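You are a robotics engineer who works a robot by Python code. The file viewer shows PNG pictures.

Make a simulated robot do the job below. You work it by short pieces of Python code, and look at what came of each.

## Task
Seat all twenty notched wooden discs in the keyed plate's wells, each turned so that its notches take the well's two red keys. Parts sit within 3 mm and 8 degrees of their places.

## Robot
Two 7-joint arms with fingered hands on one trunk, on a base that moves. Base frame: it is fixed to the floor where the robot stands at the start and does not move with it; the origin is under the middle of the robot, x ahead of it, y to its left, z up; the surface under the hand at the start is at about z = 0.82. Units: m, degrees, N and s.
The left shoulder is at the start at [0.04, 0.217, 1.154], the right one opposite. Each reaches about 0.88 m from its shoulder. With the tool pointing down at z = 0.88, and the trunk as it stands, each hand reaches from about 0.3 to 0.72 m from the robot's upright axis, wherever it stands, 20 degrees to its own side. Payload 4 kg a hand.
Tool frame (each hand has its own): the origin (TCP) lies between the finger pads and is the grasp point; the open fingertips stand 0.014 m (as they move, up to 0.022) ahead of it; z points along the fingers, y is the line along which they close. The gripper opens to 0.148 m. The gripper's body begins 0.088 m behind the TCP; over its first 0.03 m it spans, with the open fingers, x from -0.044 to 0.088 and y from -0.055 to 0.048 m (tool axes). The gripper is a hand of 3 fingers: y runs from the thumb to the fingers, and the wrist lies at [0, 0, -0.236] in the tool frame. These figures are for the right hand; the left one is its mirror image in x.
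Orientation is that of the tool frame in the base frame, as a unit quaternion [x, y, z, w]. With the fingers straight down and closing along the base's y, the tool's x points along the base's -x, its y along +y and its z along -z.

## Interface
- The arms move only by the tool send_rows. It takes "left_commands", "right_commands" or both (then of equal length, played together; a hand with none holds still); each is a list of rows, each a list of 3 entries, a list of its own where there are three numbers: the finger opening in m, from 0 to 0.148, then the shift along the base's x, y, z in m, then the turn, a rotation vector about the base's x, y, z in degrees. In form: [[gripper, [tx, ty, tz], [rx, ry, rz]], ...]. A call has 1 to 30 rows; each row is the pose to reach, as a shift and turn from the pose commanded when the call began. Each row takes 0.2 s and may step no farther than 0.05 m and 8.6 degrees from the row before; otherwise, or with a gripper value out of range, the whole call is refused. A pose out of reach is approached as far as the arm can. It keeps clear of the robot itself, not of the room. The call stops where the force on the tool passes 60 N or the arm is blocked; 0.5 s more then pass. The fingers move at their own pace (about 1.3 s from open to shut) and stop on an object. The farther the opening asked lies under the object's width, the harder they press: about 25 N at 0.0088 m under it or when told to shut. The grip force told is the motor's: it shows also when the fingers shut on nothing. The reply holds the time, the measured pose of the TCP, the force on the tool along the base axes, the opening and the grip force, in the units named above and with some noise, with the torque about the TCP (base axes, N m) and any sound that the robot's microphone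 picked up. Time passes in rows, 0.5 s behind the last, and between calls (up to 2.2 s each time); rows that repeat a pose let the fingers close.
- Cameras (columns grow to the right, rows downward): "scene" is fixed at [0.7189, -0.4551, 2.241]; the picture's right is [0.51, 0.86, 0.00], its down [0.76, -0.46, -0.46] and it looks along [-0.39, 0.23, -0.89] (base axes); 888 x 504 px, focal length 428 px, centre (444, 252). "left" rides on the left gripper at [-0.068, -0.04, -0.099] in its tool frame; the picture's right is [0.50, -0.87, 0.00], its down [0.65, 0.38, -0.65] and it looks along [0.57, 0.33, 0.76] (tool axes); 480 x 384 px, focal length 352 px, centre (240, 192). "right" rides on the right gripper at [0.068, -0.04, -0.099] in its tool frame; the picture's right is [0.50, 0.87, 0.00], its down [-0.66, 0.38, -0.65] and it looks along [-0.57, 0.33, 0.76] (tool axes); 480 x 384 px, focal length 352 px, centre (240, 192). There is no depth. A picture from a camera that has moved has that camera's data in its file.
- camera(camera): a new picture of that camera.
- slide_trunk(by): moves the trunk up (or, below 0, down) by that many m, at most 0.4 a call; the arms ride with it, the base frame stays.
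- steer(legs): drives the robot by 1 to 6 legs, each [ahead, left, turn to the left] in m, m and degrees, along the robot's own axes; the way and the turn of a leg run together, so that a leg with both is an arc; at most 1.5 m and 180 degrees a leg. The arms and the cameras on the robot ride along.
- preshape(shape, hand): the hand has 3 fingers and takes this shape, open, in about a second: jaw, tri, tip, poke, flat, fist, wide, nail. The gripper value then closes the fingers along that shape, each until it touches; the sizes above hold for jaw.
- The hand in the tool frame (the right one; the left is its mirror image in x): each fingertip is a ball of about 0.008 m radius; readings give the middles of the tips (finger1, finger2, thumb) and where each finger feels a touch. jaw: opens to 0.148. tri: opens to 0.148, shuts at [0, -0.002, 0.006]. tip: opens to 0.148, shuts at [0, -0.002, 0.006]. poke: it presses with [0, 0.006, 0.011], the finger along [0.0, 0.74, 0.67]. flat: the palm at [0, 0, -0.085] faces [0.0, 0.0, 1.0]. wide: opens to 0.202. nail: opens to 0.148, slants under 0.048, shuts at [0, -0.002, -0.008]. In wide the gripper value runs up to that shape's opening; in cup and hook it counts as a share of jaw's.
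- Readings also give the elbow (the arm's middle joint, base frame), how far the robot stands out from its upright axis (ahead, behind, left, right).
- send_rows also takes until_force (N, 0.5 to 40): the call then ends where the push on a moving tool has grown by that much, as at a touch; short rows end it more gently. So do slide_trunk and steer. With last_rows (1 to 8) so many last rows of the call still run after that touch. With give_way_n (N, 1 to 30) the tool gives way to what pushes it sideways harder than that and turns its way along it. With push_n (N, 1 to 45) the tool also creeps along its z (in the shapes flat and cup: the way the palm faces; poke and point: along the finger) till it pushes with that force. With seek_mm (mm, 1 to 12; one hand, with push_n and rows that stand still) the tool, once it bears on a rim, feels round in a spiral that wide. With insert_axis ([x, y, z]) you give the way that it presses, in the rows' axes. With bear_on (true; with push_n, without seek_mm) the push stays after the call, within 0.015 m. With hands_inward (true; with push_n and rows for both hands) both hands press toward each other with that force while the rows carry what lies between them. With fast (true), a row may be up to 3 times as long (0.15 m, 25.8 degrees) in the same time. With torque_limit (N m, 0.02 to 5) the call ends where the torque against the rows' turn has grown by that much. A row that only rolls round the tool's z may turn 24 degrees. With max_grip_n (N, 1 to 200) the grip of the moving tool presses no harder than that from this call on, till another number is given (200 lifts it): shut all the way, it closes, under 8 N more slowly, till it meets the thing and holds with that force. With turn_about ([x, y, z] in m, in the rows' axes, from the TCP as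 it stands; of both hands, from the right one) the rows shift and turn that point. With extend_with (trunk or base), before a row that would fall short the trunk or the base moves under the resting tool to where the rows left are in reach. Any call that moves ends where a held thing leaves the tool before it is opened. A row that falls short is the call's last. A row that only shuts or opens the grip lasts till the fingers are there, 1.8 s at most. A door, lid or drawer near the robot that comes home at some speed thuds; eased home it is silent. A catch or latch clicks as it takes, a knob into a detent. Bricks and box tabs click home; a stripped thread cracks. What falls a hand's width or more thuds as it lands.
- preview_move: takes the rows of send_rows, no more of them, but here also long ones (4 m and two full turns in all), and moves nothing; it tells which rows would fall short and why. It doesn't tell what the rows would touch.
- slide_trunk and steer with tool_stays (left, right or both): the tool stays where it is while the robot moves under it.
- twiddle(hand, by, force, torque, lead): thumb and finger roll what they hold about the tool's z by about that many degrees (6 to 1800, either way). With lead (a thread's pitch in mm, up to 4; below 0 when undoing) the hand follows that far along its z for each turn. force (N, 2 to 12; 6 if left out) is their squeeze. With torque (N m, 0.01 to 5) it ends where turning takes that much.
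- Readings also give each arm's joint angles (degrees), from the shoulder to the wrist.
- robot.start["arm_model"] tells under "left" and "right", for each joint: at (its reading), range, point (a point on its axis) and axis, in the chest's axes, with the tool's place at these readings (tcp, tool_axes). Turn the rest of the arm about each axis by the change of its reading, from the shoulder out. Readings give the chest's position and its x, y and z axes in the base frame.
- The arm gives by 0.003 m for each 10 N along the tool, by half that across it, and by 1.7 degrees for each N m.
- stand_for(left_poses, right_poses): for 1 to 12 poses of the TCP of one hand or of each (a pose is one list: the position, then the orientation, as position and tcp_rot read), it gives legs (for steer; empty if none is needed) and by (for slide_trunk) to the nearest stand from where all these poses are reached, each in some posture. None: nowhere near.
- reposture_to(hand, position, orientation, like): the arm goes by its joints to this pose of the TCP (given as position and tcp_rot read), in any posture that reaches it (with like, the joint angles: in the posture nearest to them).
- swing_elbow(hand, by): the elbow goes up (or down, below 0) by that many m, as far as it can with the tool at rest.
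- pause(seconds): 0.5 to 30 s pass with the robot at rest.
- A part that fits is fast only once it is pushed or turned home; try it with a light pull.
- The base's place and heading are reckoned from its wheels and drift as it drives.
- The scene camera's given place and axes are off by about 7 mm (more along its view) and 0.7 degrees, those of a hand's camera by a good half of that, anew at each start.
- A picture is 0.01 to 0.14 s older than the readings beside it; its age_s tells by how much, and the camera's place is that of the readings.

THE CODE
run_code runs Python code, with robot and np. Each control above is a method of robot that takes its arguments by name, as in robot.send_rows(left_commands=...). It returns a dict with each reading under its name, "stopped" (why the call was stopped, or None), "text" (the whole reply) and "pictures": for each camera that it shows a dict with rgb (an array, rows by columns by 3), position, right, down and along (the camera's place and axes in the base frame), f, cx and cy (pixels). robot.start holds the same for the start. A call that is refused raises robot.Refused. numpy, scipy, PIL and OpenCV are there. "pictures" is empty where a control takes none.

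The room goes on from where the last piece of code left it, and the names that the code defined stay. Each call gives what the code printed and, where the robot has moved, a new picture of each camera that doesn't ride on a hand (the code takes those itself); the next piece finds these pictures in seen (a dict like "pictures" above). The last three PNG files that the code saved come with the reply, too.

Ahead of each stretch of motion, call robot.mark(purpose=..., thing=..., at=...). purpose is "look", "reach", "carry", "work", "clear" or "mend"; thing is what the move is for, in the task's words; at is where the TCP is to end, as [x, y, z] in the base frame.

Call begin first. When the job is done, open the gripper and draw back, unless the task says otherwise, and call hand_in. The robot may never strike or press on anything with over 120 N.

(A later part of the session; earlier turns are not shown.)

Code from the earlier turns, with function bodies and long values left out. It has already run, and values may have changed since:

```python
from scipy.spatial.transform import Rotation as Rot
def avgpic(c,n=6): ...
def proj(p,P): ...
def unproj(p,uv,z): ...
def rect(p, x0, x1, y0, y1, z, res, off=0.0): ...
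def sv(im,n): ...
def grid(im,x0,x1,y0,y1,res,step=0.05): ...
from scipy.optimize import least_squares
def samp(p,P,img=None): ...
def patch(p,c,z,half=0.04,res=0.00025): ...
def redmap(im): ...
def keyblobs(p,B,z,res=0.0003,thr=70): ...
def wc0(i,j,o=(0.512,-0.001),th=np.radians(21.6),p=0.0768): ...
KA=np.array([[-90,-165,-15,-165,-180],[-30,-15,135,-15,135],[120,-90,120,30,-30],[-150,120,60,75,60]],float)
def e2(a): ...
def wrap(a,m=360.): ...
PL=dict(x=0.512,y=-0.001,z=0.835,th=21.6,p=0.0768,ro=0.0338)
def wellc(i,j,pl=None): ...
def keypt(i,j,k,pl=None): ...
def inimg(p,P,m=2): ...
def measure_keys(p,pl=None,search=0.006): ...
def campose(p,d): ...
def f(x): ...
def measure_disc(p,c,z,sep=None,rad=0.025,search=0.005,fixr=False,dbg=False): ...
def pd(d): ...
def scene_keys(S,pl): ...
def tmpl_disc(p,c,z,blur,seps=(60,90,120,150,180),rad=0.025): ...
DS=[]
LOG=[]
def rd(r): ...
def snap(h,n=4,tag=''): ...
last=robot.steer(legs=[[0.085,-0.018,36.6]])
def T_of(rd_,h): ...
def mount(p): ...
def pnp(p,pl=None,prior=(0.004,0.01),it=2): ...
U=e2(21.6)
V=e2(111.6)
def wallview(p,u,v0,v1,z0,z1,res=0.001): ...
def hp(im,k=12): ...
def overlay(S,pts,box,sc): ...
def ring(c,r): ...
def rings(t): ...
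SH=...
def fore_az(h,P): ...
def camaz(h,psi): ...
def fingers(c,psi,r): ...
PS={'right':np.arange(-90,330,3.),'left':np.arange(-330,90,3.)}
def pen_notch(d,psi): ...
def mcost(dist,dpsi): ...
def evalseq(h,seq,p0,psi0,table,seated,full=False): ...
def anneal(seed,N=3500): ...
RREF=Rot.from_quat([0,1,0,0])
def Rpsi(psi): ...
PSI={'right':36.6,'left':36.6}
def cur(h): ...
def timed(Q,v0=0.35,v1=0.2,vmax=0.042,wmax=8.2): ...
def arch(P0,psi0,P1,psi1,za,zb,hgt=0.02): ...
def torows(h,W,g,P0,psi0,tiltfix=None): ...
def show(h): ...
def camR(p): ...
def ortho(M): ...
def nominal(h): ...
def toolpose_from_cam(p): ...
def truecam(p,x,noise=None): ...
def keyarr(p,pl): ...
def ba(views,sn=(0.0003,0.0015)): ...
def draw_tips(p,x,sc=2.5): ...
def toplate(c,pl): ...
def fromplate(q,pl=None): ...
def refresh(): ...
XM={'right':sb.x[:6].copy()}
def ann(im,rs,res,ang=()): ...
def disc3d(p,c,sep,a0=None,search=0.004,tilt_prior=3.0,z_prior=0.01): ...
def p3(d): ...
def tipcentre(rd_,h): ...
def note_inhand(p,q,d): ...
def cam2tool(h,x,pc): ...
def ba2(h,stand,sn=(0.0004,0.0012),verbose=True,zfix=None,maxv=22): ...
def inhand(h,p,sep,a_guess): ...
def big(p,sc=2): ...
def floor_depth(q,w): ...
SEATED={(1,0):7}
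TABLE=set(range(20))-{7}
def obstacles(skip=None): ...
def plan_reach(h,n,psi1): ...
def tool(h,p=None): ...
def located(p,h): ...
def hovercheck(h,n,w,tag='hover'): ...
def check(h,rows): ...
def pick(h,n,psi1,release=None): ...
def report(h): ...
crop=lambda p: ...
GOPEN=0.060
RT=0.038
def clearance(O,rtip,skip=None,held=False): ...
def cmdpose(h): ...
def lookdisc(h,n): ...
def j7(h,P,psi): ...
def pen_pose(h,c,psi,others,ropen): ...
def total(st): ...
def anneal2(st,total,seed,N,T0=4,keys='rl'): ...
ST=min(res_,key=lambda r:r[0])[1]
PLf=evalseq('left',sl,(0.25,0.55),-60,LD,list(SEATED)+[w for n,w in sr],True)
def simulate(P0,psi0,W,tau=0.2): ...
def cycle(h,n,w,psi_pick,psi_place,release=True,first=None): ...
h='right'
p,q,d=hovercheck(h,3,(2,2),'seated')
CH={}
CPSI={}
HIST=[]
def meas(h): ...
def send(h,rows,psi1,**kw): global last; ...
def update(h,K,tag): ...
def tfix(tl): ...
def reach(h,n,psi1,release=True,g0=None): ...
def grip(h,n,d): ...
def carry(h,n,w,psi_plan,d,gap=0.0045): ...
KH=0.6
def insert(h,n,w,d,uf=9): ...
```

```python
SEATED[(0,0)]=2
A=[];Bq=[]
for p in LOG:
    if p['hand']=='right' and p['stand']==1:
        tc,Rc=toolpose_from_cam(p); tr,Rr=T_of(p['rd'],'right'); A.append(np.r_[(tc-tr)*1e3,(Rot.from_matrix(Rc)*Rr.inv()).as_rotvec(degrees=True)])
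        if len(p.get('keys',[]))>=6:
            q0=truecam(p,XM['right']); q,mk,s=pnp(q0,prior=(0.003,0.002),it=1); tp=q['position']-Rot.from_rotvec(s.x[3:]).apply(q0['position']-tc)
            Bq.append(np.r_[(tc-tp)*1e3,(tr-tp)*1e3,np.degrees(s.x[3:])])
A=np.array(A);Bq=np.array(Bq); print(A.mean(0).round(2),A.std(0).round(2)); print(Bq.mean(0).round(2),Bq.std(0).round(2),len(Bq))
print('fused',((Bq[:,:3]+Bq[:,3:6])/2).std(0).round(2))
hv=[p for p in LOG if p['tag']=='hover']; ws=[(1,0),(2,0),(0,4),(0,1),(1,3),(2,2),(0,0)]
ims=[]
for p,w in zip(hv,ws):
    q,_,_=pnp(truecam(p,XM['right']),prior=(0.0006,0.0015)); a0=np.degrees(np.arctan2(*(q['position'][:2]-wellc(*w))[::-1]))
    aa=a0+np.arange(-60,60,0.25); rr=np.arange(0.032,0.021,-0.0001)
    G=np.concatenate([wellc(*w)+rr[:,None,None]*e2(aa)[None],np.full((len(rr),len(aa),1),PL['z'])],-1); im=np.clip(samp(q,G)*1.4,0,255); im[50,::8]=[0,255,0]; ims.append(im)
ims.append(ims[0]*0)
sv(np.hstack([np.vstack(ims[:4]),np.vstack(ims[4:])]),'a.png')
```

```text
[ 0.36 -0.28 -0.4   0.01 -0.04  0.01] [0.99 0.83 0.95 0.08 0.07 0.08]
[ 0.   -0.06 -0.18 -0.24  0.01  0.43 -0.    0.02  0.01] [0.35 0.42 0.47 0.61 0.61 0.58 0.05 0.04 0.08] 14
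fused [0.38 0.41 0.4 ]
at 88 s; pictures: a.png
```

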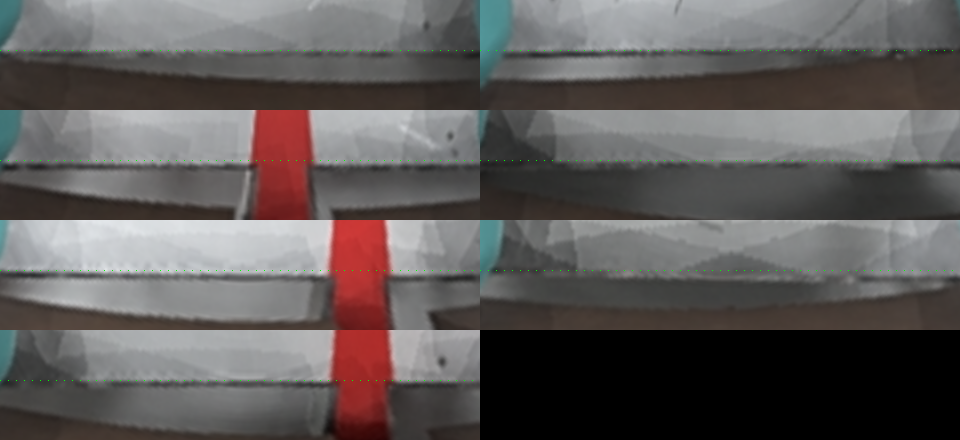

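```python
RB={'right':np.array([0.0003,-0.0002,-0.0004]),'left':np.zeros(3)}
def located(p,h):
    q0=truecam(p,XM[h]); t,Rt=toolpose_from_cam(p); tr=T_of(p['rd'],h)[0]+RB[h]; sh=0.42*(tr-t)
    q0['position']=q0['position']+sh; t=t+sh
    q,mk,s=pnp(q0,prior=(0.0005,0.0013)); p['keys']=mk
    p['tfus']=t if not mk else q['position']-Rot.from_rotvec(s.x[3:]).apply(q0['position']-t)
    return q,mk,s
def tool(h,p=None):
    p=p or [q for q in LOG if q['hand']==h][-1]
    t,Rt=toolpose_from_cam(p); t=p['tfus'] if 'tfus' in p else 0.58*t+0.42*(T_of(p['rd'],h)[0]+RB[h])
    M=Rt@RREF.inv().as_matrix()
    psi=np.degrees(np.arctan2(M[1,0]-M[0,1],M[0,0]+M[1,1])); psi=PSI[h]+wrap(psi-PSI[h])
    return t.copy(),float(psi),(Rot.from_matrix(Rt)*Rpsi(psi).inv()).as_rotvec(degrees=True)
def cycle(h,n,w,psi_pick,psi_place,release=True,first=None):
    ims=[]
    p,q,d=first or reach(h,n,psi_pick,release=release); ims.append(big(p,1))
    try:
        p,d=grip(h,n,d); ims.append(big(p,1))
        assert -2.5e-3<d['off'][2]<3.3e-3 and np.abs(d['tilt']).max()<2.5 and d['score']>0.45,'grip'
        p,q,d=carry(h,n,w,psi_place,d); ims.append(big(p,1))
        p,q,d=insert(h,n,w,d); ims.append(big(p,1))
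        globals()['dlast']=d
        assert d['top']<0.0156 and np.hypot(*d['err'][:2])<0.0025 and abs(d['erra'])<3 and np.abs(d['tilt']).max()<1.6,'not seated'
        SEATED[w]=n
    finally:
        while len(ims)<4: ims.append(ims[0]*0)
        sv(np.vstack([np.hstack(ims[:2]),np.hstack(ims[2:])]),'d%d.png'%n)
cycle('right',10,(3,0),111,261.6)
```

```text
reach 10 psi 111 clear 3.5 up 6 rows 12 [ 0.5543 -0.1301  0.8612]
t=90.8 right pos [ 0.5532 -0.1314  0.8597] psi 111.0 tilt [-0.16 -0.03] F [-0.1, 0.2, 0.0] w 0.0608 gf 0.1 j [91.1, 86.6, -106.2, 135.6, -129.7, 95.2, 36.8] stop: None
 above: keys 4 c=[ 0.5535 -0.1301  0.8401] tilt=[-0.4 -0.4] a=81.3 da=-0.3 sc=0.59 n=156 rms=0.07 off [-1.2 -0.7 19.7] vs map [-0.8  0.1] 0.1
  innov [-0.9 -1.3 -1.4] -0.1
t=92.9 right pos [ 0.5533 -0.1305  0.8412] psi 111.2 tilt [-0.16 -0.03] F [0.3, 0.4, 0.2] w 0.0486 gf 12.2 j [88.3, 85.6, -107.5, 134.5, -131.0, 91.4, 38.8] stop: None
  innov [ 0.6 -0.1 -0.8] 0.2
 grip c=[ 0.5546 -0.1297  0.8407] tilt=[-0.3 -0.1] a=82.0 da=-0.3 sc=0.59 n=105 rms=0.05 off [-0.  -0.4  0.6] turned 0.7 touch z [0.0059, 0.0048, 0.0055]
carry 10 -> (3, 0) turn 149.8 psi 260.9 clear 6.1 up 0 rows 23 [0.7254 0.0873 0.8568]
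t=98.0 right pos [0.7273 0.0888 0.857 ] psi 260.9 tilt [ 0.48 -0.04] F [0.9, -0.2, -1.2] w 0.0485 gf 12.3 j [97.4, 43.6, -114.9, 81.8, -105.8, 83.9, -123.0] stop: None
 hover: keys 0 None tilt [ 0.9 -0.2] sc 0.60 n 104 off [-0.3 -0.5  0.9] ERR [-0.37 -0.39] 0.29 deg, top 23.7
  innov [ 0.5  0.4 -0. ] 0.0
 shift [ -0.2  -0.2 -11.8]
t=99.4 right pos [0.7249 0.0876 0.8458] psi 261.4 tilt [-0.24  0.1 ] F [-2.2, -0.7, 2.7] w 0.0486 gf 11.7 j [96.2, 43.2, -115.1, 81.0, -105.8, 83.3, -123.5] stop: None
 seated: keys 0 None tilt [ 0.3 -0.2] sc 0.60 n 100 off [-0.2 -0.8  0.7] ERR [-0.36  0.66] -0.34 deg, top 12.9
  innov [ 1.  -0.6 -0. ] 0.2
 touch z [0.0056, 0.0063, 0.0054]
at 99 s; pictures: scene, d10.png
```

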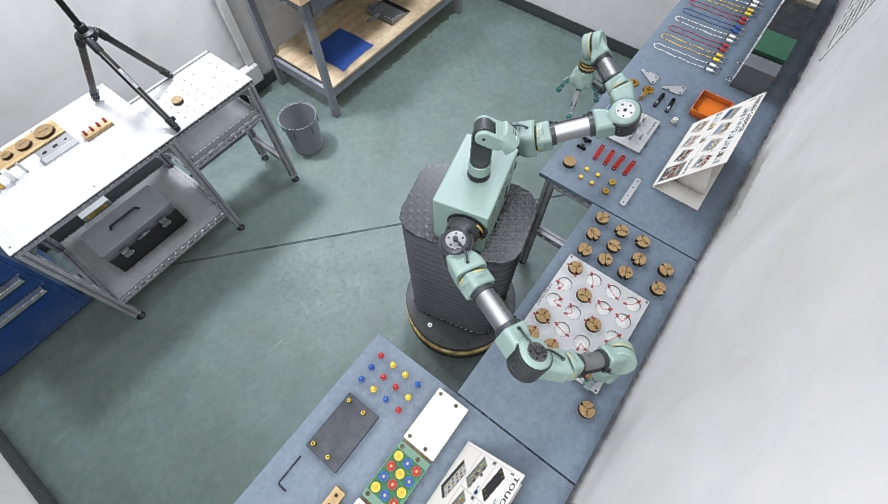

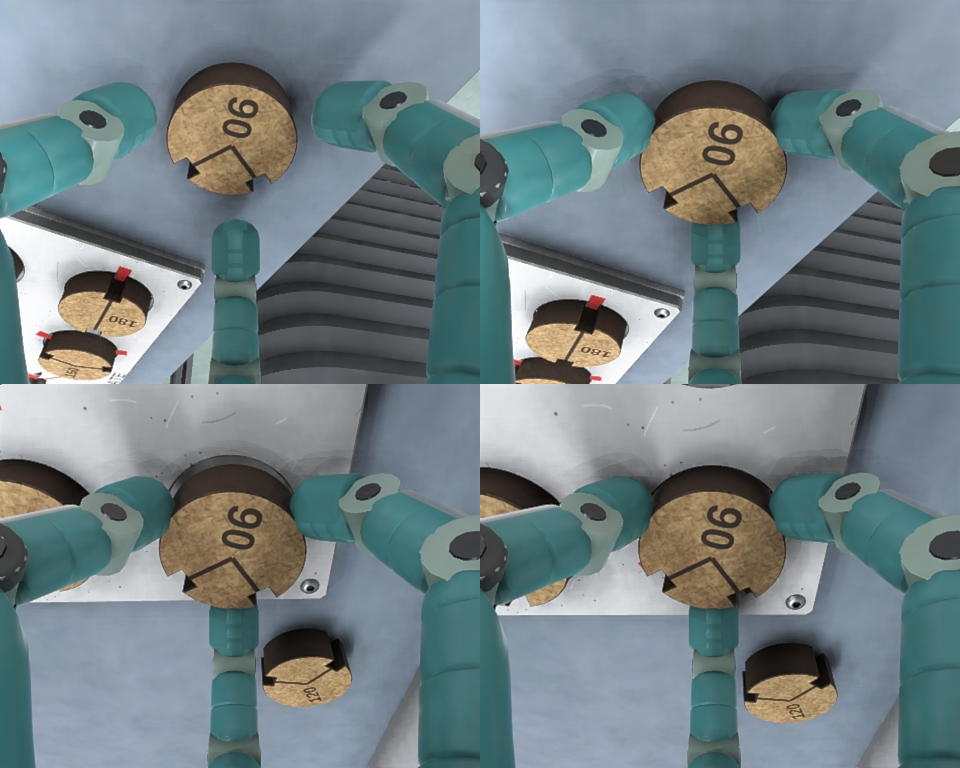

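```python
ba2('right',1,zfix=0.8322)
cycle('right',1,(2,3),255,235)
```

```text
BA 19 mount [-3.02  4.31  4.03] [0.2  0.28 0.14] plate [ 0.5133  0.0026  0.8322 21.7794] sd [0.13 0.13 0.3 ]
reach 1 psi 255 clear 3.6 up 12 rows 8 [0.7999 0.0065 0.8612]
t=102.1 right pos [0.8003 0.0084 0.8603] psi 255.0 tilt [-0.25 -0.05] F [0.5, -0.7, -0.3] w 0.0601 gf 0.0 j [97.1, 48.2, -116.2, 67.4, -102.4, 86.3, -137.6] stop: None
 above: keys 0 c=[0.8003 0.0073 0.8394] tilt=[0.6 0.2] a=73.5 da=0.2 sc=0.60 n=156 rms=0.06 off [-0.4 -0.4 20.7] vs map [0.4 0.8] 1.6
  innov [ 0.8  1.2 -1.1] 0.1
t=104.1 right pos [0.7988 0.0083 0.8423] psi 255.0 tilt [-0.25 -0.05] F [0.2, -0.3, 0.7] w 0.0475 gf 12.1 j [94.7, 48.0, -115.7, 66.9, -102.3, 84.0, -136.6] stop: None
  innov [-0.8 -0.1  0.9] -0.0
 grip c=[0.7992 0.0068 0.841 ] tilt=[ 0.2 -1. ] a=74.2 da=-0.1 sc=0.59 n=105 rms=0.05 off [-0.4 -0.4  0.7] turned 0.7 touch z [0.0049, 0.0046, 0.0048]
carry 1 -> (2, 3) turn -22.4 psi 232.7 clear 6.2 up 0 rows 13 [0.5704 0.2708 0.8569]
t=108.2 right pos [0.5703 0.271  0.8571] psi 232.7 tilt [ 0.2  -0.15] F [0.9, -0.1, -0.4] w 0.0475 gf 12.0 j [93.6, 18.9, -107.4, 84.3, -110.8, 87.9, -67.6] stop: None
 hover: keys 11 (array([-0.5,  0.2,  0.6]), 0.13) tilt [ 0.1 -1.3] sc 0.59 n 103 off [-0.4 -0.3  0.9] ERR [-0.09  0.7 ] -0.16 deg, top 24.8
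  innov [-0.3 -0.6  1. ] -0.1
 shift [ -0.2   0.5 -12.5]
t=109.9 right pos [0.5684 0.2717 0.8469] psi 232.1 tilt [ 0.1  -0.21] F [2.2, -0.5, 6.6] w 0.0478 gf 12.1 j [92.4, 18.4, -107.7, 83.6, -111.5, 87.1, -66.7] stop: None
 seated: keys 10 (array([-0.2, -1.1, -0.2]), 0.14) tilt [ 0.3 -0.3] sc 0.59 n 103 off [-0.4  0.6  1. ] ERR [0.68 0.89] 0.07 deg, top 12.9
  innov [-1.5 -0.3 -0.9] -0.3
 touch z [0.007, 0.0077, 0.0048]
at 110 s; pictures: scene, d1.png
```

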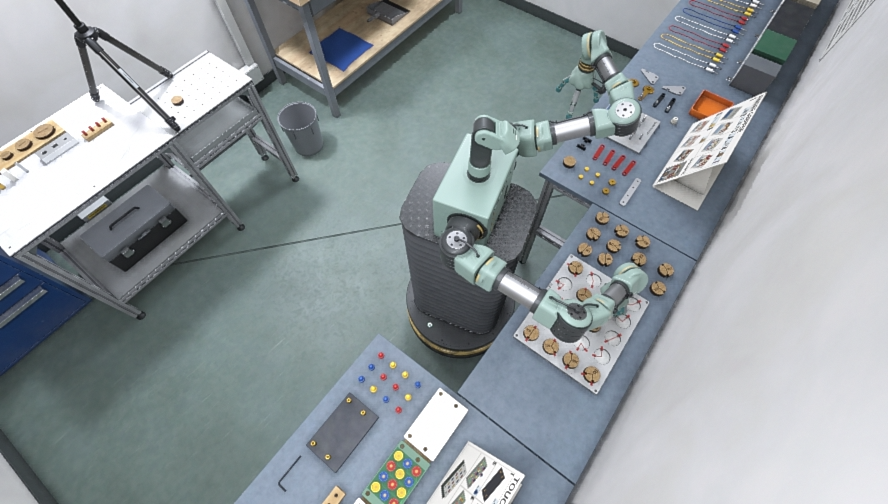

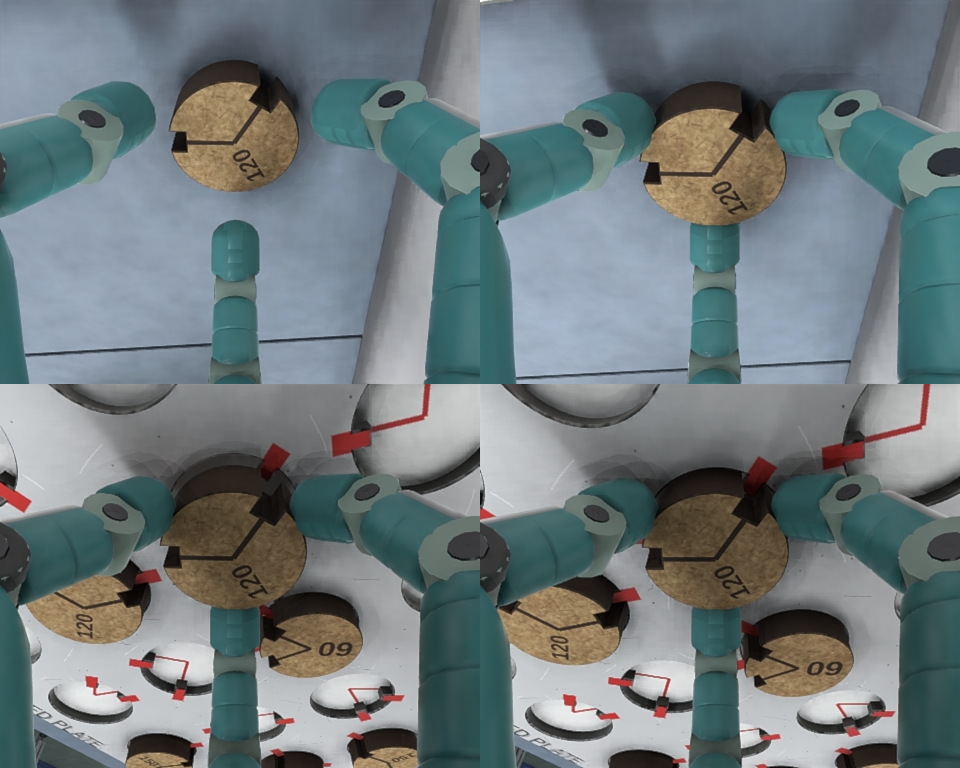

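```python
AM=robot.start['arm_model']
def fk(h,q):
    m=AM[h]; R=np.eye(3); t=np.zeros(3); pts=[]
    for k in range(7):
        a=np.array(m['axis'][k]); a=a/np.linalg.norm(a); p=np.array(m['point'][k]); pts.append(R@p+t)
        Rk=Rot.from_rotvec(a*np.radians(q[k]-m['at'][k])).as_matrix(); t=t+R@(p-Rk@p); R=R@Rk
    return R@np.array(m['tcp'])+t,R@ortho(np.array(m['tool_axes']).T),np.array(pts)
def chest(heading): return np.array([0.0895,0.012,1.156]),Rot.from_euler('z',heading,degrees=True).as_matrix()
def ik(h,P,psi,q0,heading,elz=None):
    c,Rc=chest(heading); Pt=Rc.T@(np.array(P)-c); Rt=Rc.T@Rpsi(psi).as_matrix(); q0=np.array(q0,float)
    def f(q):
        t,R,pts=fk(h,q); return np.r_[(t-Pt)*1000,Rot.from_matrix(R@Rt.T).as_rotvec(degrees=True)*3,(q-q0)*0.003,0 if elz is None else (pts[3][2]+c[2]-elz)*100]
    s=least_squares(f,q0); return s.x,np.abs(s.fun[:6]).max()
t,R,pts=fk('right',last['right_joint angles']); c,Rc=chest(36.6); print(Rc@t+c,last['right_position'])
qL=np.array(last['left_joint angles']); print(qL)
Ppre=np.array([0.087,0.012])+Rot.from_euler('z',30,degrees=True).as_matrix()[:2,:2]@(DS[19]['c']-[0.087,0.012]); print(Ppre)
sols=[]
for q0 in ([95,80,-95,120,-120,110,60],[95,80,-95,120,-10,-110,60],[95,80,-95,120,130,-110,60],[95,80,-95,120,-10,-110,-100]):
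    q,e=ik('left',np.r_[Ppre,1.03],-30,q0,36.6,1.22); print(q.round(0),round(e,2)); sols.append(q)
for q0 in sols[:2]:
    q=q0.copy(); print('family',q0.round(0))
    for n,w,a,b in PLf[1]:
        o=[]
        for P,ps in ((DS[n]['c'],a),(wellc(*w),b)):
            q,e=ik('left',np.r_[P,0.85],ps,q,6.6,1.14); o.append((q.round(0).astype(int).tolist(),round(e,1)))
        print(n,w,o)
```

```text
[0.56709427 0.26899205 0.85215865] [0.5684, 0.2717, 0.8469]
[ 107.6   16.2   69.6  110.7  -69.9 -121.     0. ]
[0.00898296 0.54479036]
[  51.  104.  -37.  125. -115.  121.  189.] 0.0
[ 101.    8. -106.  256.  120. -126.  -47.] 0.0
[  51.  104.  -37.  125.  148. -121.   92.] 0.0
[  51.  104.  -37.  125. -115.  121. -171.] 0.0
family [  51.  104.  -37.  125. -115.  121.  189.]
19 (3, 3) [([99, 100, -113, 128, -129, 96, 203], np.float64(0.0)), ([88, 32, -100, 75, -117, 94, 254], np.float64(0.0))]
12 (0, 3) [([85, 68, -97, 94, -121, 95, 217], np.float64(0.0)), ([88, 41, -103, 130, -129, 96, 240], np.float64(0.0))]
17 (3, 2) [([85, 73, -102, 138, -132, 96, 225], np.float64(0.0)), ([88, 21, -101, 66, -115, 94, 183], np.float64(0.0))]
11 (2, 4) [([86, 61, -98, 101, -123, 95, 162], np.float64(0.0)), ([87, 49, -99, 101, -122, 95, 217], np.float64(0.0))]
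13 (3, 1) [([82, 77, -93, 93, -121, 94, 180], np.float64(0.0)), ([88, 8, -104, 52, -110, 93, 204], np.float64(0.0))]
6 (3, 4) [([87, 47, -100, 64, -114, 94, 177], np.float64(0.0)), ([87, 42, -99, 79, -118, 94, 266], np.float64(0.0))]
9 (1, 4) [([87, 54, -100, 62, -114, 94, 216], np.float64(0.0)), ([87, 54, -100, 119, -126, 95, 253], np.float64(0.0))]
16 (1, 2) [([51, 87, -63, 112, -125, 95, 203], np.float64(0.0)), ([88, 29, -101, 107, -124, 95, 253], np.float64(0.0))]
18 (2, 1) [([57, 87, -73, 135, -131, 96, 241], np.float64(0.0)), ([88, 15, -101, 78, -118, 94, 230], np.float64(0.0))]
15 (0, 2) [([81, 79, -94, 118, -126, 95, 211], np.float64(0.0)), ([88, 28, -102, 122, -127, 95, 272], np.float64(0.0))]
14 (1, 1) [([85, 69, -99, 121, -127, 95, 245], np.float64(0.0)), ([88, 18, -101, 96, -121, 95, 320], np.float64(0.0))]
family [ 101.    8. -106.  256.  120. -126.  -47.]
19 (3, 3) [([86, 9, -76, 254, 125, -93, -65], np.float64(0.0)), ([86, -21, -80, 307, 115, -95, 57], np.float64(0.0))]
12 (0, 3) [([86, -1, -79, 288, 118, -94, -5], np.float64(0.0)), ([84, -51, -80, 252, 126, -93, -31], np.float64(0.0))]
17 (3, 2) [([85, -22, -76, 244, 128, -93, -59], np.float64(0.0)), ([86, -25, -80, 316, 113, -95, -4], np.float64(0.0))]
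11 (2, 4) [([86, -13, -80, 280, 120, -94, -70], np.float64(0.0)), ([86, -25, -81, 281, 120, -94, -13], np.float64(0.0))]
13 (3, 1) [([86, 9, -79, 289, 118, -94, -41], np.float64(0.0)), ([86, -26, -78, 330, 109, -96, 34], np.float64(0.0))]
6 (3, 4) [([86, 2, -78, 318, 112, -95, -7], np.float64(0.0)), ([86, -15, -80, 302, 116, -95, 63], np.float64(0.0))]
9 (1, 4) [([86, 11, -77, 320, 112, -95, 34], np.float64(0.0)), ([85, -32, -80, 263, 123, -93, -2], np.float64(0.0))]
16 (1, 2) [([86, 6, -78, 269, 122, -94, -43], np.float64(0.0)), ([84, -49, -83, 275, 121, -94, 15], np.float64(0.0))]
18 (2, 1) [([86, -7, -75, 247, 128, -93, -39], np.float64(0.0)), ([85, -41, -82, 304, 115, -95, 29], np.float64(0.0))]
15 (0, 2) [([86, -7, -78, 264, 123, -93, -42], np.float64(0.0)), ([83, -59, -83, 260, 124, -93, 13], np.float64(0.0))]
14 (1, 1) [([86, -18, -78, 261, 124, -93, -13], np.float64(0.0)), ([84, -53, -84, 286, 119, -94, 96], np.float64(0.0))]
at 110 s; pictures: none, as the robot has not moved
```

```python
def j7(h,P,psi): return 67.8+fore_az(h,P)-psi if h=='right' else psi-fore_az(h,P)+135
PS['left']=np.arange(-380,30,3.)
HAND='left'
def totalL(st):
    sl=[(n,st['w'][n]) for n in st['l']]
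    return evalseq('left',sl,(0.27,0.52),-165,TABLE,list(SEATED))
st=dict(w={n:w for n,w in ST['w'].items() if n in TABLE},r=[],l=ST['l'][:]); print(totalL(st))
res_=[anneal2(st,totalL,k,3500,T0=5,keys='l') for k in range(3)]; print([round(r[0],1) for r in res_])
STL=min(res_,key=lambda r:r[0])[1]
PLf=evalseq('left',[(n,STL['w'][n]) for n in STL['l']],(0.27,0.52),-165,TABLE,list(SEATED),True)
q=np.array([90,85,-100,125,130,-105,0.])
for n,w,a,b in PLf[1]:
    o=[]
    for P,ps in ((DS[n]['c'],a),(wellc(*w),b)):
        q,e=ik('left',np.r_[P,0.85],ps,np.r_[90,q[1],-100,q[3],130,-100,j7('left',P,ps)],6.6,1.14); o.append((q.round(0).astype(int).tolist(),round(float(j7('left',P,ps)))))
    print(n,DS[n]['sep'],w,a,b,o)
```

```text
304.1141987424422
[np.float64(303.4), np.float64(304.0), np.float64(303.4)]
19 90 (3, 3) -179.0 -142.5 [([99, 100, -113, 128, 109, -96, -38], -31), ([88, 32, -100, 75, 119, -94, 12], 21)]
12 60 (0, 3) -164.0 -202.9 [([85, 68, -97, 94, 116, -95, -25], -17), ([88, 41, -103, 130, 108, -96, -1], 6)]
17 180 (3, 2) -197.0 -219.2 [([85, 73, -102, 138, 106, -96, -19], -12), ([88, 21, -101, 66, 121, -94, -63], -54)]
11 180 (2, 4) -233.0 -188.5 [([86, 61, -98, 102, 114, -95, -80], -72), ([87, 49, -99, 101, 115, -95, -24], -16)]
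13 90 (3, 1) -191.0 -193.8 [([82, 77, -93, 93, 116, -95, -63], -54), ([88, 8, -104, 52, 126, -93, -40], -31)]
6 150 (3, 4) -194.0 -125.8 [([87, 47, -100, 64, 122, -94, -66], -57), ([87, 42, -99, 79, 119, -94, 23], 32)]
9 150 (1, 4) -140.0 -160.9 [([87, 54, -100, 62, 122, -94, -21], -12), ([87, 54, -100, 119, 111, -95, 17], 25)]
18 60 (2, 1) -161.0 -186.6 [([57, 87, -73, 135, 107, -96, 0], 7), ([88, 15, -101, 78, 119, -94, -12], -4)]
16 90 (1, 2) -185.0 -187.4 [([51, 87, -63, 113, 112, -95, -48], -39), ([88, 29, -101, 107, 113, -95, 3], 11)]
15 60 (0, 2) -182.0 -176.2 [([81, 79, -94, 118, 111, -95, -30], -22), ([88, 28, -102, 122, 110, -95, 30], 38)]
14 180 (1, 1) -161.0 -113.2 [([85, 69, -99, 121, 111, -95, 4], 11), ([88, 18, -101, 96, 115, -95, 78], 86)]
at 110 s; pictures: none, as the robot has not moved
```

```python
qg,e=ik('left',np.r_[Ppre,1.05],-149,[90,90,-100,125,135,-115,-20],36.6,1.24); print(qg.round(0),e)
c,Rc=chest(36.6)
for s_ in np.linspace(0,1,9):
    t,R,pts=fk('left',qL+(qg-qL)*s_); print((Rc@t+c).round(3),'z axis',(Rc@R[:,2]).round(2),'elbow',(Rc@pts[3]+c).round(3))
h='right'; HAND=h
Pc,psi0=CH[h].copy(),CPSI[h]; P0=np.r_[Pc[:2],tool(h)[0][2]+0.001]; tgt=np.array([0.575,0.075,1.0])
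t=np.linspace(0,1,200)[:,None]; c0=np.r_[P0[:2],P0[2]+0.025,psi0]; c1=np.r_[P0[:2],0.96,psi0]; c2=np.r_[tgt,psi0]
Q=np.vstack([np.linspace(np.r_[P0,psi0],c0,10),(1-t)**2*c0+2*t*(1-t)*c1+t*t*c2]); W=timed(Q,v0=0.3,v1=0.3)
print(clearance(simulate(P0,psi0,W),RT),len(W))
rows=[[GOPEN,[0,0,round(float(P0[2]-Pc[2]),5)],[0,0,0]]]+torows(h,W,GOPEN,Pc,psi0); check(h,rows)
robot.mark(purpose='clear',thing='notched wooden disc (120)',at=[float(x) for x in tgt])
send(h,rows,psi0); report(h)
p=snap(h,8,'park'); q,mk,s=located(p,h); print(len(mk))
def audit(q,margin=20):
    for w,n in sorted(SEATED.items()):
        c=np.r_[wellc(*w),PL['z']+0.0125]
        if not inimg(q,c,margin): continue
        dd=disc3d(q,c,DS[n]['sep'],PL['th']+KA[w],search=0.003)
        if dd and dd['n']>60: print(w,((dd['c']-np.r_[wellc(*w),PL['z']])*1e3).round(1),'tilt',dd['tilt'].round(1),'ang %.1f'%(dd['a']-PL['th']-KA[w]),'n',dd['n'],'sc %.2f'%dd['score'])
audit(q)
sv(big(p,2.5),'a.png')
```

```text
[  43.  106.  -27.  124.  151. -120.  -29.] 0.0006332679839965896
[-0.089  0.586  1.085] z axis [ 0.  0. -1.] elbow [0.172 0.501 1.273]
[-0.188  0.657  1.133] z axis [-0.23  0.43 -0.88] elbow [0.121 0.54  1.227]
[-0.26   0.694  1.248] z axis [-0.48  0.72 -0.51] elbow [0.061 0.564 1.187]
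[-0.248  0.707  1.382] z axis [-0.49  0.87 -0.06] elbow [-0.004  0.572  1.158]
[-0.146  0.717  1.463] z axis [-0.21  0.95  0.22] elbow [-0.069  0.567  1.144]
[-0.011  0.727  1.434] z axis [0.17 0.98 0.11] elbow [-0.131  0.551  1.145]
[0.077 0.715 1.305] z axis [ 0.38  0.87 -0.32] elbow [-0.185  0.527  1.162]
[0.075 0.655 1.149] z axis [ 0.27  0.54 -0.8 ] elbow [-0.228  0.498  1.195]
[0.009 0.545 1.05 ] z axis [ 0.  0. -1.] elbow [-0.255  0.466  1.24 ]
0.004618104207392485 10
t=112.5 right pos [0.5736 0.0758 0.9993] psi 232.2 tilt [ 0.31 -0.1 ] F [0.9, -0.5, -0.1] w 0.0591 gf 0.1 j [115.1, 49.3, -108.1, 116.8, -106.4, 100.9, -72.7] stop: None
3
(0, 0) [ 0.3 -0.7 11.3] tilt [0.3 0.1] ang -0.2 n 123 sc 0.56
(0, 1) [-0.5 -0.8 12. ] tilt [ 0.5 -0.5] ang -0.6 n 130 sc 0.59
(1, 0) [ 0.7 -0.2 12.1] tilt [ 0.6 -0.3] ang 0.4 n 152 sc 0.57
(2, 0) [ 0.2 -0.4 12. ] tilt [0.6 0.1] ang -0.7 n 122 sc 0.59
at 112 s; pictures: scene, a.png
```

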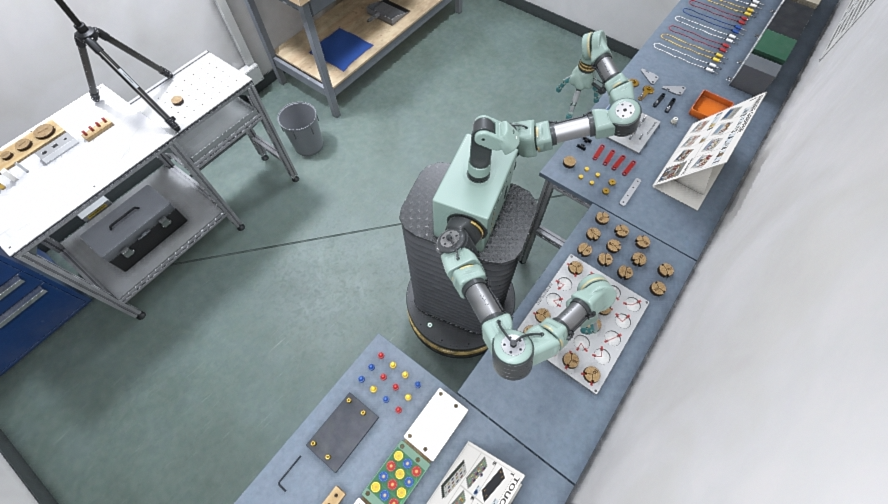

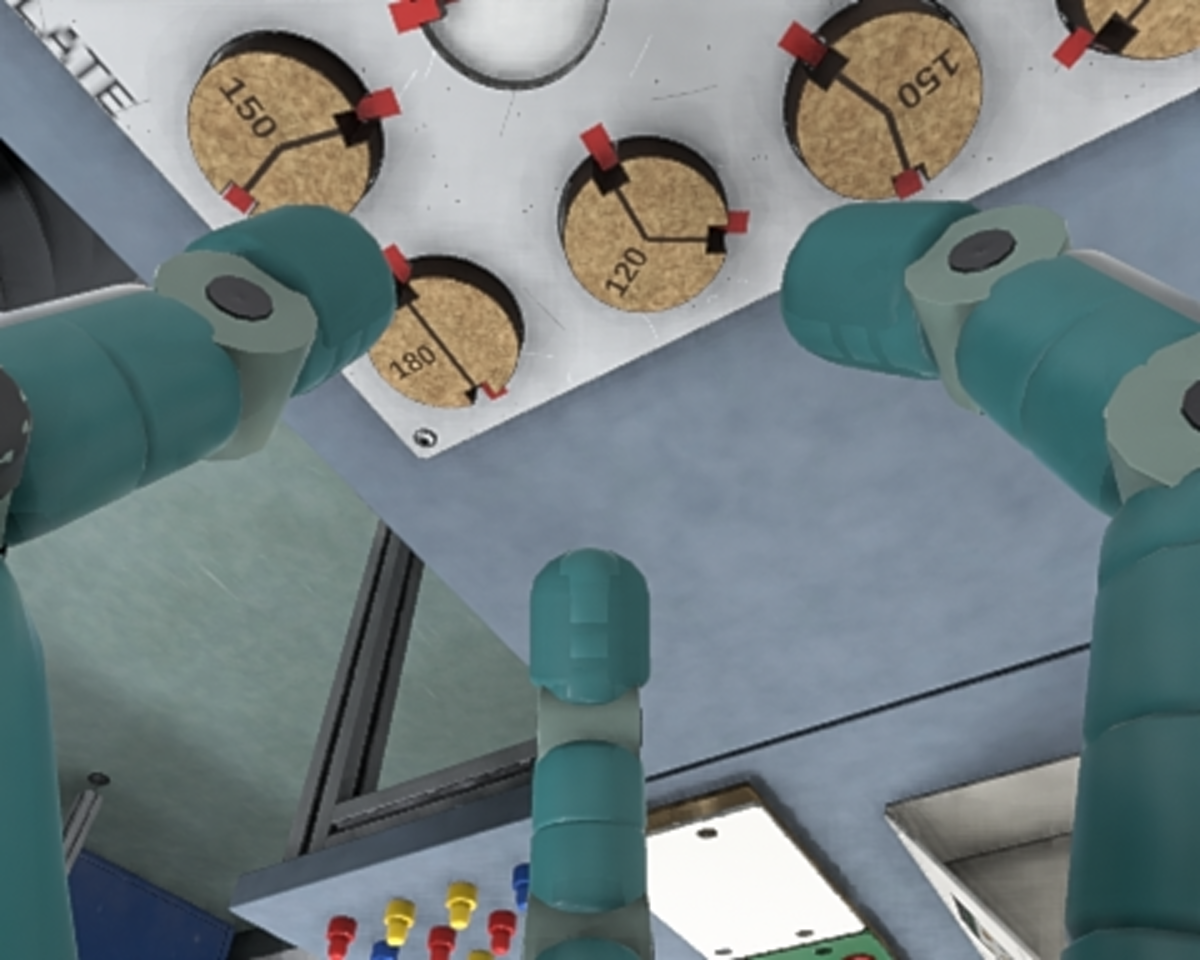

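```python
qg,e=ik('left',np.r_[Ppre,0.97],-149,[90,100,-90,125,135,-115,-20],36.6,1.16); print(qg.round(0),e)
snap('left',1,'idle')
robot.mark(purpose='reach',thing='notched wooden disc (90)',at=[float(x) for x in np.r_[Ppre,0.97]])
try:
    last=robot.reposture_to(hand='left',position=[float(x) for x in np.r_[Ppre,0.97]],orientation=[float(x) for x in Rpsi(-149).as_quat()],like=[float(x) for x in qg])
    PSI['left']=-149; print(last['text']); snap('left',1,'idle')
except robot.Refused as ex: print('refused',ex)
```

```text
[  93.  100.  -82.  128.  139. -122.  -25.] 3.2430771068625575e-05
refused it found no way there; nothing moved
at 112 s; pictures: scene
```

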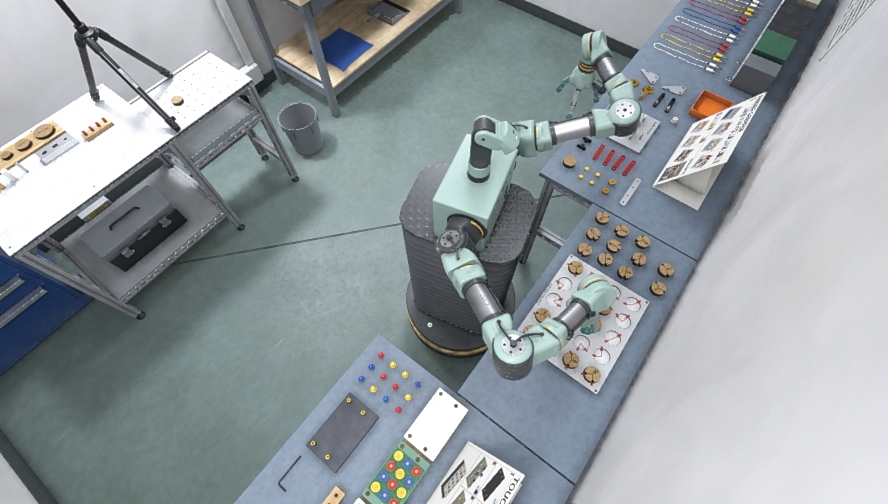

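```python
def pathdev(q0,q1,heading=6.6,N=17):
    c,Rc=chest(heading); T=[];E=[];Z=[]
    for s_ in np.linspace(0,1,N):
        t,R,pts=fk('left',q0+(q1-q0)*s_); T.append(Rc@t+c); E.append(Rc@pts[3]+c); Z.append(Rc@R[:,2])
    T=np.array(T); a,b=T[0],T[-1]; u=np.clip((T-a)@(b-a)/((b-a)@(b-a)),0,1); dev=np.linalg.norm(T-(a+u[:,None]*(b-a)),axis=1).max()
    return dev,min(a[2],b[2])-T[:,2].min(),T,np.array(E),np.array(Z)
rng=np.array(AM['left']['range']); out=[]
for name,P in [(n,DS[n]['c']) for n in (19,17,15,13,12,11,6,9)]+[('mid',wellc(1,3)),('far',wellc(3,2))]:
    for z in (0.95,1.05,1.15):
        for el in (-0.16,-0.08,0.0,0.08):
            for fam in 'AB':
                ps=float(fore_az('left',P))-135 if fam=='B' else float(fore_az('left',P))+112
                q,e=ik('left',np.r_[P,z],ps,[90,60,-90,100,130,-110,0] if fam=='B' else [90,60,-90,100,-120,110,0],6.6,z+0.236+el)
                if e>0.5 or (q<rng[:,0]+3).any() or (q>rng[:,1]-3).any(): continue
                dev,sink,T,E,Z=pathdev(qL,q); out.append((round(dev,3),round(sink,3),name,z,el,fam,q.round(0).astype(int).tolist()))
out.sort(key=lambda x:x[0])
for o in out[:25]: print(o)
print(robot.preview_move(left_commands=[[0.148,[0.2,-0.02,-0.1],[0,0,0]],[0.148,[0.45,-0.1,-0.2],[0,0,0]],[0.148,[0.55,-0.22,-0.2],[0,0,0]]])['text'])
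```

```text
(np.float64(0.39), np.float64(0.0), 13, 0.95, -0.08, 'B', [56, 73, -40, 94, 133, -137, 14])
(np.float64(0.396), np.float64(0.0), 15, 0.95, -0.08, 'B', [52, 75, -39, 119, 140, -136, 14])
(np.float64(0.4), np.float64(0.0), 9, 0.95, -0.08, 'B', [73, 51, -50, 64, 122, -140, 15])
(np.float64(0.409), np.float64(0.0), 19, 1.05, -0.08, 'B', [57, 101, -36, 124, 156, -132, 12])
(np.float64(0.419), np.float64(0.0), 6, 0.95, -0.08, 'B', [76, 44, -54, 65, 123, -140, 15])
(np.float64(0.429), np.float64(0.0), 12, 0.95, -0.08, 'B', [67, 65, -52, 95, 134, -137, 14])
(np.float64(0.431), np.float64(0.0), 19, 0.95, 0.08, 'B', [29, 111, -40, 129, 124, -86, -14])
(np.float64(0.44), np.float64(0.0), 17, 0.95, -0.08, 'B', [62, 70, -49, 139, 145, -135, 15])
(np.float64(0.442), np.float64(0.0), 19, 1.05, 0.08, 'B', [20, 128, -26, 124, 143, -83, -27])
(np.float64(0.457), np.float64(0.0), 11, 0.95, -0.08, 'B', [71, 59, -58, 103, 136, -137, 14])
(np.float64(0.458), np.float64(0.0), 9, 1.05, -0.08, 'B', [100, 52, -82, 58, 138, -136, 13])
(np.float64(0.463), np.float64(0.0), 19, 0.95, 0.0, 'B', [69, 102, -67, 129, 130, -109, -2])
(np.float64(0.465), np.float64(0.0), 6, 1.05, -0.08, 'B', [99, 45, -80, 60, 139, -136, 13])
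(np.float64(0.465), np.float64(0.0), 9, 1.15, -0.08, 'B', [124, 42, -120, 42, 159, -132, 0])
(np.float64(0.466), np.float64(0.0), 'far', 0.95, -0.08, 'B', [79, 19, -61, 68, 124, -140, 15])
(np.float64(0.469), np.float64(0.0), 6, 1.15, -0.08, 'B', [120, 36, -113, 45, 158, -132, 0])
(np.float64(0.489), np.float64(0.0), 'far', 1.05, -0.08, 'B', [97, 19, -76, 62, 140, -136, 13])
(np.float64(0.49), np.float64(0.0), 'far', 1.15, -0.08, 'B', [115, 14, -98, 48, 158, -132, 1])
(np.float64(0.512), np.float64(0.0), 'mid', 0.95, -0.08, 'B', [78, 40, -68, 115, 139, -136, 14])
(np.float64(0.515), np.float64(0.0), 12, 1.05, -0.08, 'B', [105, 66, -88, 91, 147, -134, 12])
(np.float64(0.52), np.float64(0.0), 11, 1.05, -0.08, 'B', [102, 60, -84, 98, 149, -134, 12])
(np.float64(0.526), np.float64(0.0), 19, 1.15, -0.08, 'A', [26, 115, -2, 114, -105, 130, -24])
(np.float64(0.526), np.float64(0.0), 13, 1.05, -0.08, 'B', [114, 74, -97, 90, 147, -134, 12])
(np.float64(0.536), np.float64(0.0), 'mid', 1.05, -0.08, 'B', [98, 40, -76, 111, 152, -133, 12])
(np.float64(0.539), np.float64(0.0), 17, 1.05, -0.08, 'B', [107, 71, -80, 134, 160, -132, 12])
left hand would fall short: row 2, 3 (row 2: the arm would meet the robot's body; short by 0.056 m and 0.0 degrees; another posture of the arm reaches the last pose; with extend_with the robot looks for a place from which the rows are in reach)
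left fingertips at the last pose, as now bent (base frame): [[0.497, 0.446, 0.876], [0.383, 0.361, 0.876], [0.513, 0.305, 0.876]]
at 112 s; pictures: scene
```

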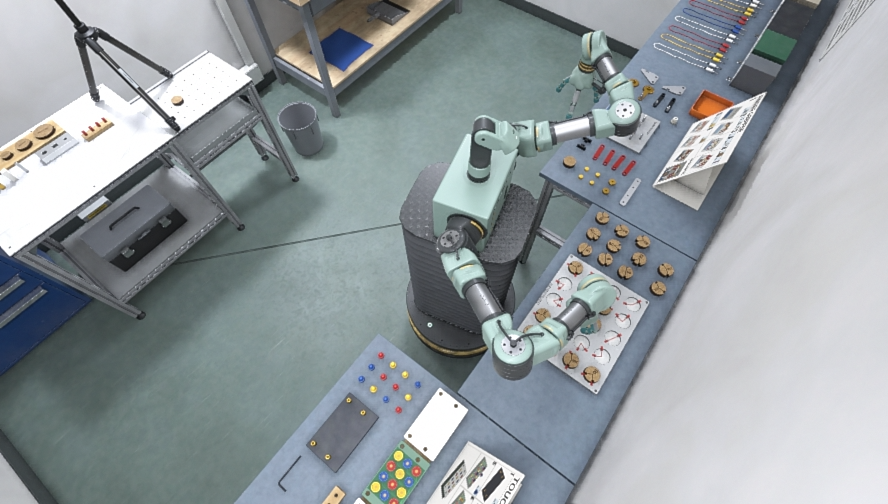

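```python
def ik3(P,q0,j3,heading=6.6,psi=None):
    c,Rc=chest(heading); Pt=Rc.T@(np.array(P)-c); q0=np.array(q0,float)
    def f(q):
        t,R,pts=fk('left',q); o=np.degrees(R[:2,2]) if psi is None else Rot.from_matrix(R@(Rc.T@Rpsi(psi).as_matrix()).T).as_rotvec(degrees=True)
        return np.r_[(t-Pt)*1000,o*3,(q[2]-j3)*3,(q-q0)*0.003]
    s=least_squares(f,q0); return s.x,np.abs(s.fun[:6]).max()
def psi_of(q,heading=6.6):
    c,Rc=chest(heading); M=Rc@fk('left',q)[1]@RREF.inv().as_matrix(); return np.degrees(np.arctan2(M[1,0]-M[0,1],M[0,0]+M[1,1]))
out=[]
for name,P in [(n,DS[n]['c']) for n in (13,12,6,9)]:
    for z in (0.90,0.95,1.0):
        for j3 in (40,20,0,-20,-40):
            q,e=ik3(np.r_[P,z],[70,30,j3,60,40-j3*2,-150,0],j3)
            if e>0.5 or (q<rng[:,0]+3).any() or (q>rng[:,1]-3).any(): continue
            dev,sink,T,E,Z=pathdev(qL,q); out.append((round(float(dev),3),round(float(sink),3),name,z,j3,q.round(0).astype(int).tolist(),round(psi_of(q))))
for o in sorted(out,key=lambda x:x[0]): print(o)
print('flip in place over a far disc')
for name in (9,6):
  for za,zb in ((1.0,0.92),(0.95,0.92),(0.92,0.92)):
    for ja,jb in ((75,-75),(60,-60),(50,-50)):
        qa,e1=ik3(np.r_[DS[name]['c'],za],[90,10,ja,60,-70,-120,0],ja); qb,e2_=ik3(np.r_[DS[name]['c'],zb]+[0,0,1e-3],[90,50,jb,60,120,-120,0],jb)
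        dev,sink,T,E,Z=pathdev(qa,qb); print(name,za,zb,qa.round(0),qb.round(0),round(e1+e2_,1),round(dev,3),round(sink,3),'max u',(T[:,:2]@U).max().round(3))
```

```text
(0.315, 0.0, 9, 0.9, -20, [58, 42, -20, 64, 111, -156, 0], -146)
(0.369, 0.0, 9, 0.95, -40, [69, 49, -40, 64, 122, -149, 0], -147)
(0.373, 0.0, 6, 0.95, -40, [70, 40, -40, 65, 124, -154, 0], -160)
(0.38, 0.0, 9, 0.9, -40, [64, 49, -40, 64, 112, -137, 0], -138)
(0.384, 0.0, 6, 0.9, -40, [65, 40, -40, 66, 113, -142, 0], -150)
(0.392, 0.0, 13, 0.9, -40, [48, 73, -40, 94, 123, -125, 0], -143)
(0.395, 0.0, 12, 0.9, -40, [53, 62, -40, 95, 126, -137, 0], -159)
flip in place over a far disc
9 1.0 0.92 [  91.    3.   75.   62.  -36. -131.   -0.] [  82.   55.  -75.   64.  122. -118.   -0.] 0.0 0.277 0.0 max u 0.877
9 1.0 0.92 [  84.    5.   60.   62.   -7. -150.   -0.] [  75.   53.  -60.   64.  119. -127.   -0.] 0.0 0.18 0.0 max u 0.853
9 1.0 0.92 [  80.    8.   50.   62.   24. -172.   -0.] [  70.   51.  -50.   64.  117. -134.    0.] 0.0 0.118 0.0 max u 0.826
9 0.95 0.92 [  85.    2.   75.   64.  -34. -127.   -0.] [  82.   55.  -75.   64.  122. -118.   -0.] 0.0 0.303 0.0 max u 0.881
9 0.95 0.92 [  78.    5.   60.   64.   -6. -145.   -0.] [  75.   53.  -60.   64.  119. -127.   -0.] 0.0 0.203 0.0 max u 0.857
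9 0.95 0.92 [  73.    8.   50.   64.   56. -200.   -0.] [  70.   51.  -50.   64.  117. -134.    0.] 0.0 0.119 0.0 max u 0.807
9 0.92 0.92 [  82.    2.   75.   64.  -32. -124.   -0.] [  82.   55.  -75.   64.  122. -118.   -0.] 0.0 0.317 0.0 max u 0.885
9 0.92 0.92 [  74.    5.   60.   64.   -6. -141.   -0.] [  75.   53.  -60.   64.  119. -127.   -0.] 0.0 0.215 0.0 max u 0.858
9 0.92 0.92 [  70.    8.   50.   64.   64. -205.   -0.] [  70.   51.  -50.   64.  117. -134.    0.] 0.0 0.126 0.0 max u 0.803
6 1.0 0.92 [  91.   -7.   75.   64.  -36. -131.   -0.] [  82.   47.  -75.   66.  122. -119.    0.] 0.0 0.284 0.0 max u 0.885
6 1.0 0.92 [  84.   -4.   60.   64.   -9. -150.   -0.] [  75.   45.  -60.   66.  119. -129.    0.] 0.0 0.186 0.0 max u 0.864
6 1.0 0.92 [  80.   -1.   50.   64.   20. -170.   -0.] [  71.   43.  -50.   66.  118. -137.    0.] 0.0 0.124 0.0 max u 0.838
6 0.95 0.92 [  85.   -7.   75.   65.  -35. -126.   -0.] [  82.   47.  -75.   66.  122. -119.    0.] 0.0 0.312 0.0 max u 0.891
6 0.95 0.92 [  78.   -4.   60.   65.   -9. -144.   -0.] [  75.   45.  -60.   66.  119. -129.    0.] 0.0 0.21 0.0 max u 0.868
6 0.95 0.92 [  74.   -1.   50.   65.   55. -202.   -0.] [  71.   43.  -50.   66.  118. -137.    0.] 0.0 0.124 0.0 max u 0.819
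6 0.92 0.92 [  82.   -7.   75.   66.  -34. -124.   -0.] [  82.   47.  -75.   66.  122. -119.    0.] 0.0 0.326 0.0 max u 0.894
6 0.92 0.92 [  75.   -4.   60.   66.  -10. -140.   -0.] [  75.   45.  -60.   66.  119. -129.    0.] 0.0 0.223 0.0 max u 0.87
6 0.92 0.92 [  71.   -1.   50.   66.   63. -207.   -0.] [  71.   43.  -50.   66.  118. -137.    0.] 0.0 0.132 0.0 max u 0.814
at 112 s; pictures: none, as the robot has not moved
```

```python
TG=[DS[n]['c'] for n in TABLE]+[wellc(i,j) for i in range(4) for j in range(5) if (i,j) not in SEATED]; TG=np.array(TG)
def standinfo(b,hd):
    sh=b+0.039*e2(hd)+0.217*e2(hd+90); d=TG-sh; D=np.hypot(*d.T); az=np.degrees(np.arctan2(d[:,1],d[:,0]))
    off=np.degrees(np.arccos(np.clip((0.364**2+D**2-0.275**2)/(2*0.364*D),-1,1)))
    return D.min(),D.max(),(az-off-hd-5.5).min()
best=[]
for hd in np.arange(0,-70,-4.):
    c_=[]
    for u in np.arange(-0.08,0.09,0.01):
        for v in np.arange(-0.17,0.12,0.01):
            b=u*U+v*V; a,b_,j2=standinfo(b,hd)
            if a>0.27 and b_<0.603: c_.append((round(j2,1),round(u,2),round(v,2),round(a,3),round(b_,3)))
    print(hd,max(c_) if c_ else None)
```

```text
0.0 (np.float64(-51.2), np.float64(0.08), np.float64(-0.13), np.float64(0.282), np.float64(0.6))
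-4.0 (np.float64(-46.7), np.float64(0.07), np.float64(-0.13), np.float64(0.279), np.float64(0.602))
-8.0 (np.float64(-43.1), np.float64(0.06), np.float64(-0.12), np.float64(0.277), np.float64(0.599))
-12.0 (np.float64(-38.1), np.float64(0.05), np.float64(-0.12), np.float64(0.275), np.float64(0.603))
-16.0 (np.float64(-34.1), np.float64(0.04), np.float64(-0.11), np.float64(0.274), np.float64(0.602))
-20.0 (np.float64(-31.0), np.float64(0.03), np.float64(-0.09), np.float64(0.274), np.float64(0.599))
-24.0 (np.float64(-26.6), np.float64(0.02), np.float64(-0.08), np.float64(0.275), np.float64(0.601))
-28.0 (np.float64(-23.1), np.float64(0.01), np.float64(-0.06), np.float64(0.277), np.float64(0.599))
-32.0 (np.float64(-19.4), np.float64(-0.0), np.float64(-0.04), np.float64(0.28), np.float64(0.599))
-36.0 (np.float64(-14.8), np.float64(-0.0), np.float64(-0.04), np.float64(0.273), np.float64(0.599))
-40.0 (np.float64(-10.8), np.float64(-0.01), np.float64(-0.02), np.float64(0.278), np.float64(0.601))
-44.0 (np.float64(-6.8), np.float64(-0.01), np.float64(-0.01), np.float64(0.274), np.float64(0.599))
-48.0 (np.float64(-2.7), np.float64(-0.01), np.float64(0.0), np.float64(0.271), np.float64(0.599))
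-52.0 (np.float64(0.7), np.float64(-0.02), np.float64(0.03), np.float64(0.279), np.float64(0.599))
-56.0 (np.float64(5.1), np.float64(-0.02), np.float64(0.04), np.float64(0.277), np.float64(0.6))
-60.0 (np.float64(9.7), np.float64(-0.02), np.float64(0.05), np.float64(0.277), np.float64(0.603))
-64.0 (np.float64(13.3), np.float64(-0.02), np.float64(0.07), np.float64(0.278), np.float64(0.602))
-68.0 (np.float64(18.0), np.float64(-0.01), np.float64(0.07), np.float64(0.27), np.float64(0.601))
at 112 s; pictures: none, as the robot has not moved
```

```python
HD2=-48.; B2=-0.015*U+0.01*V; B1=np.array(last['robot x, y, heading'][:2]); HD1=last['robot x, y, heading'][2]; print(B1,HD1,B2)
SH['left']=B2+0.039*e2(HD2)+0.217*e2(HD2+90)
def fore_az(h,P):
    d=np.asarray(P)-SH[h]; D=min(np.hypot(*d),0.63); a=np.degrees(np.arctan2(d[1],d[0]))
    return a+np.degrees(np.arccos(np.clip((0.277**2+D*D-0.355**2)/(2*0.277*D),-1,1)))
def chest(heading): return (np.r_[B2+0.003*e2(HD2),1.156] if heading==HD2 else np.array([0.0895,0.012,1.156])),Rot.from_euler('z',heading,degrees=True).as_matrix()
for P in (DS[9]['c'],DS[19]['c'],wellc(0,2),wellc(3,1),wellc(1,1)):
    q,e=ik('left',np.r_[P,0.85],-40,qL,HD2,1.14); print(q.round(0),round(e,2),round(q[6]-(-40-fore_az('left',P))))
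def j7(h,P,psi): return psi-fore_az(h,P)+115
PS['left']=np.arange(-260,170,3.)
def totalL(st): return evalseq('left',[(n,st['w'][n]) for n in st['l']],(0.544,0.227),-48,TABLE,list(SEATED))
res_=[anneal2(STL,totalL,k,3500,T0=5,keys='l') for k in range(3)]; print([round(r[0],1) for r in res_])
STL=min(res_,key=lambda r:r[0])[1]
PLf=evalseq('left',[(n,STL['w'][n]) for n in STL['l']],(0.544,0.227),-48,TABLE,list(SEATED),True)
for n,w,a,b in PLf[1]: print(n,DS[n]['sep'],w,a,b,round(j7('left',DS[n]['c'],a)),round(j7('left',wellc(*w),b)))
def emulate(seq):
    R2_=Rot.from_euler('z',HD1-HD2,degrees=True).as_matrix()[:2,:2]; P0,psi0,_=cur('left'); W=[]
    for n,w,a,b in seq:
        for P,ps in ((DS[n]['c'],a),(wellc(*w),b)): W.append(np.r_[B1+R2_@(P-B2),0.845,ps+HD1-HD2])
    return robot.preview_move(left_commands=torows('left',np.array(W),0.06,P0,psi0))['text']
for k in range(0,11,4): print(emulate(PLf[1][k:k+4]).split('\n')[0])
```

```text
[0.0871 0.0116] 36.7 [-0.01762789  0.0037759 ]
[ 84.  73. 110.  52. -70. -93.   1.] 0.0 109
[ 82.  76. 109. 112. -55. -95. -62.] 0.0 110
[ 88.   1. 106. 138. -48. -96. -13.] 0.0 110
[ 88.  19. 102.  80. -62. -94.  28.] 0.0 110
[ 88.  -2. 103. 117. -54. -95.  11.] 0.0 110
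[np.float64(314.9), np.float64(314.9), np.float64(314.9)]
19 90 (3, 3) -59.0 -22.5 -76 29
12 60 (0, 3) -44.0 -82.9 -22 -68
17 180 (3, 2) -77.0 -99.2 -89 -38
11 180 (2, 4) -113.0 -68.5 -92 -39
13 90 (3, 1) -71.0 -73.8 -53 -1
6 150 (3, 4) -74.0 -5.8 -26 38
9 150 (1, 4) -23.0 -43.9 23 -28
18 60 (2, 1) -44.0 -69.6 -61 -7
16 90 (1, 2) -68.0 -70.4 -68 -30
15 60 (0, 2) -62.0 -56.2 -60 -24
14 180 (1, 1) -41.0 6.8 -36 62
every row is in reach
every row is in reach
every row is in reach
at 112 s; pictures: scene
```

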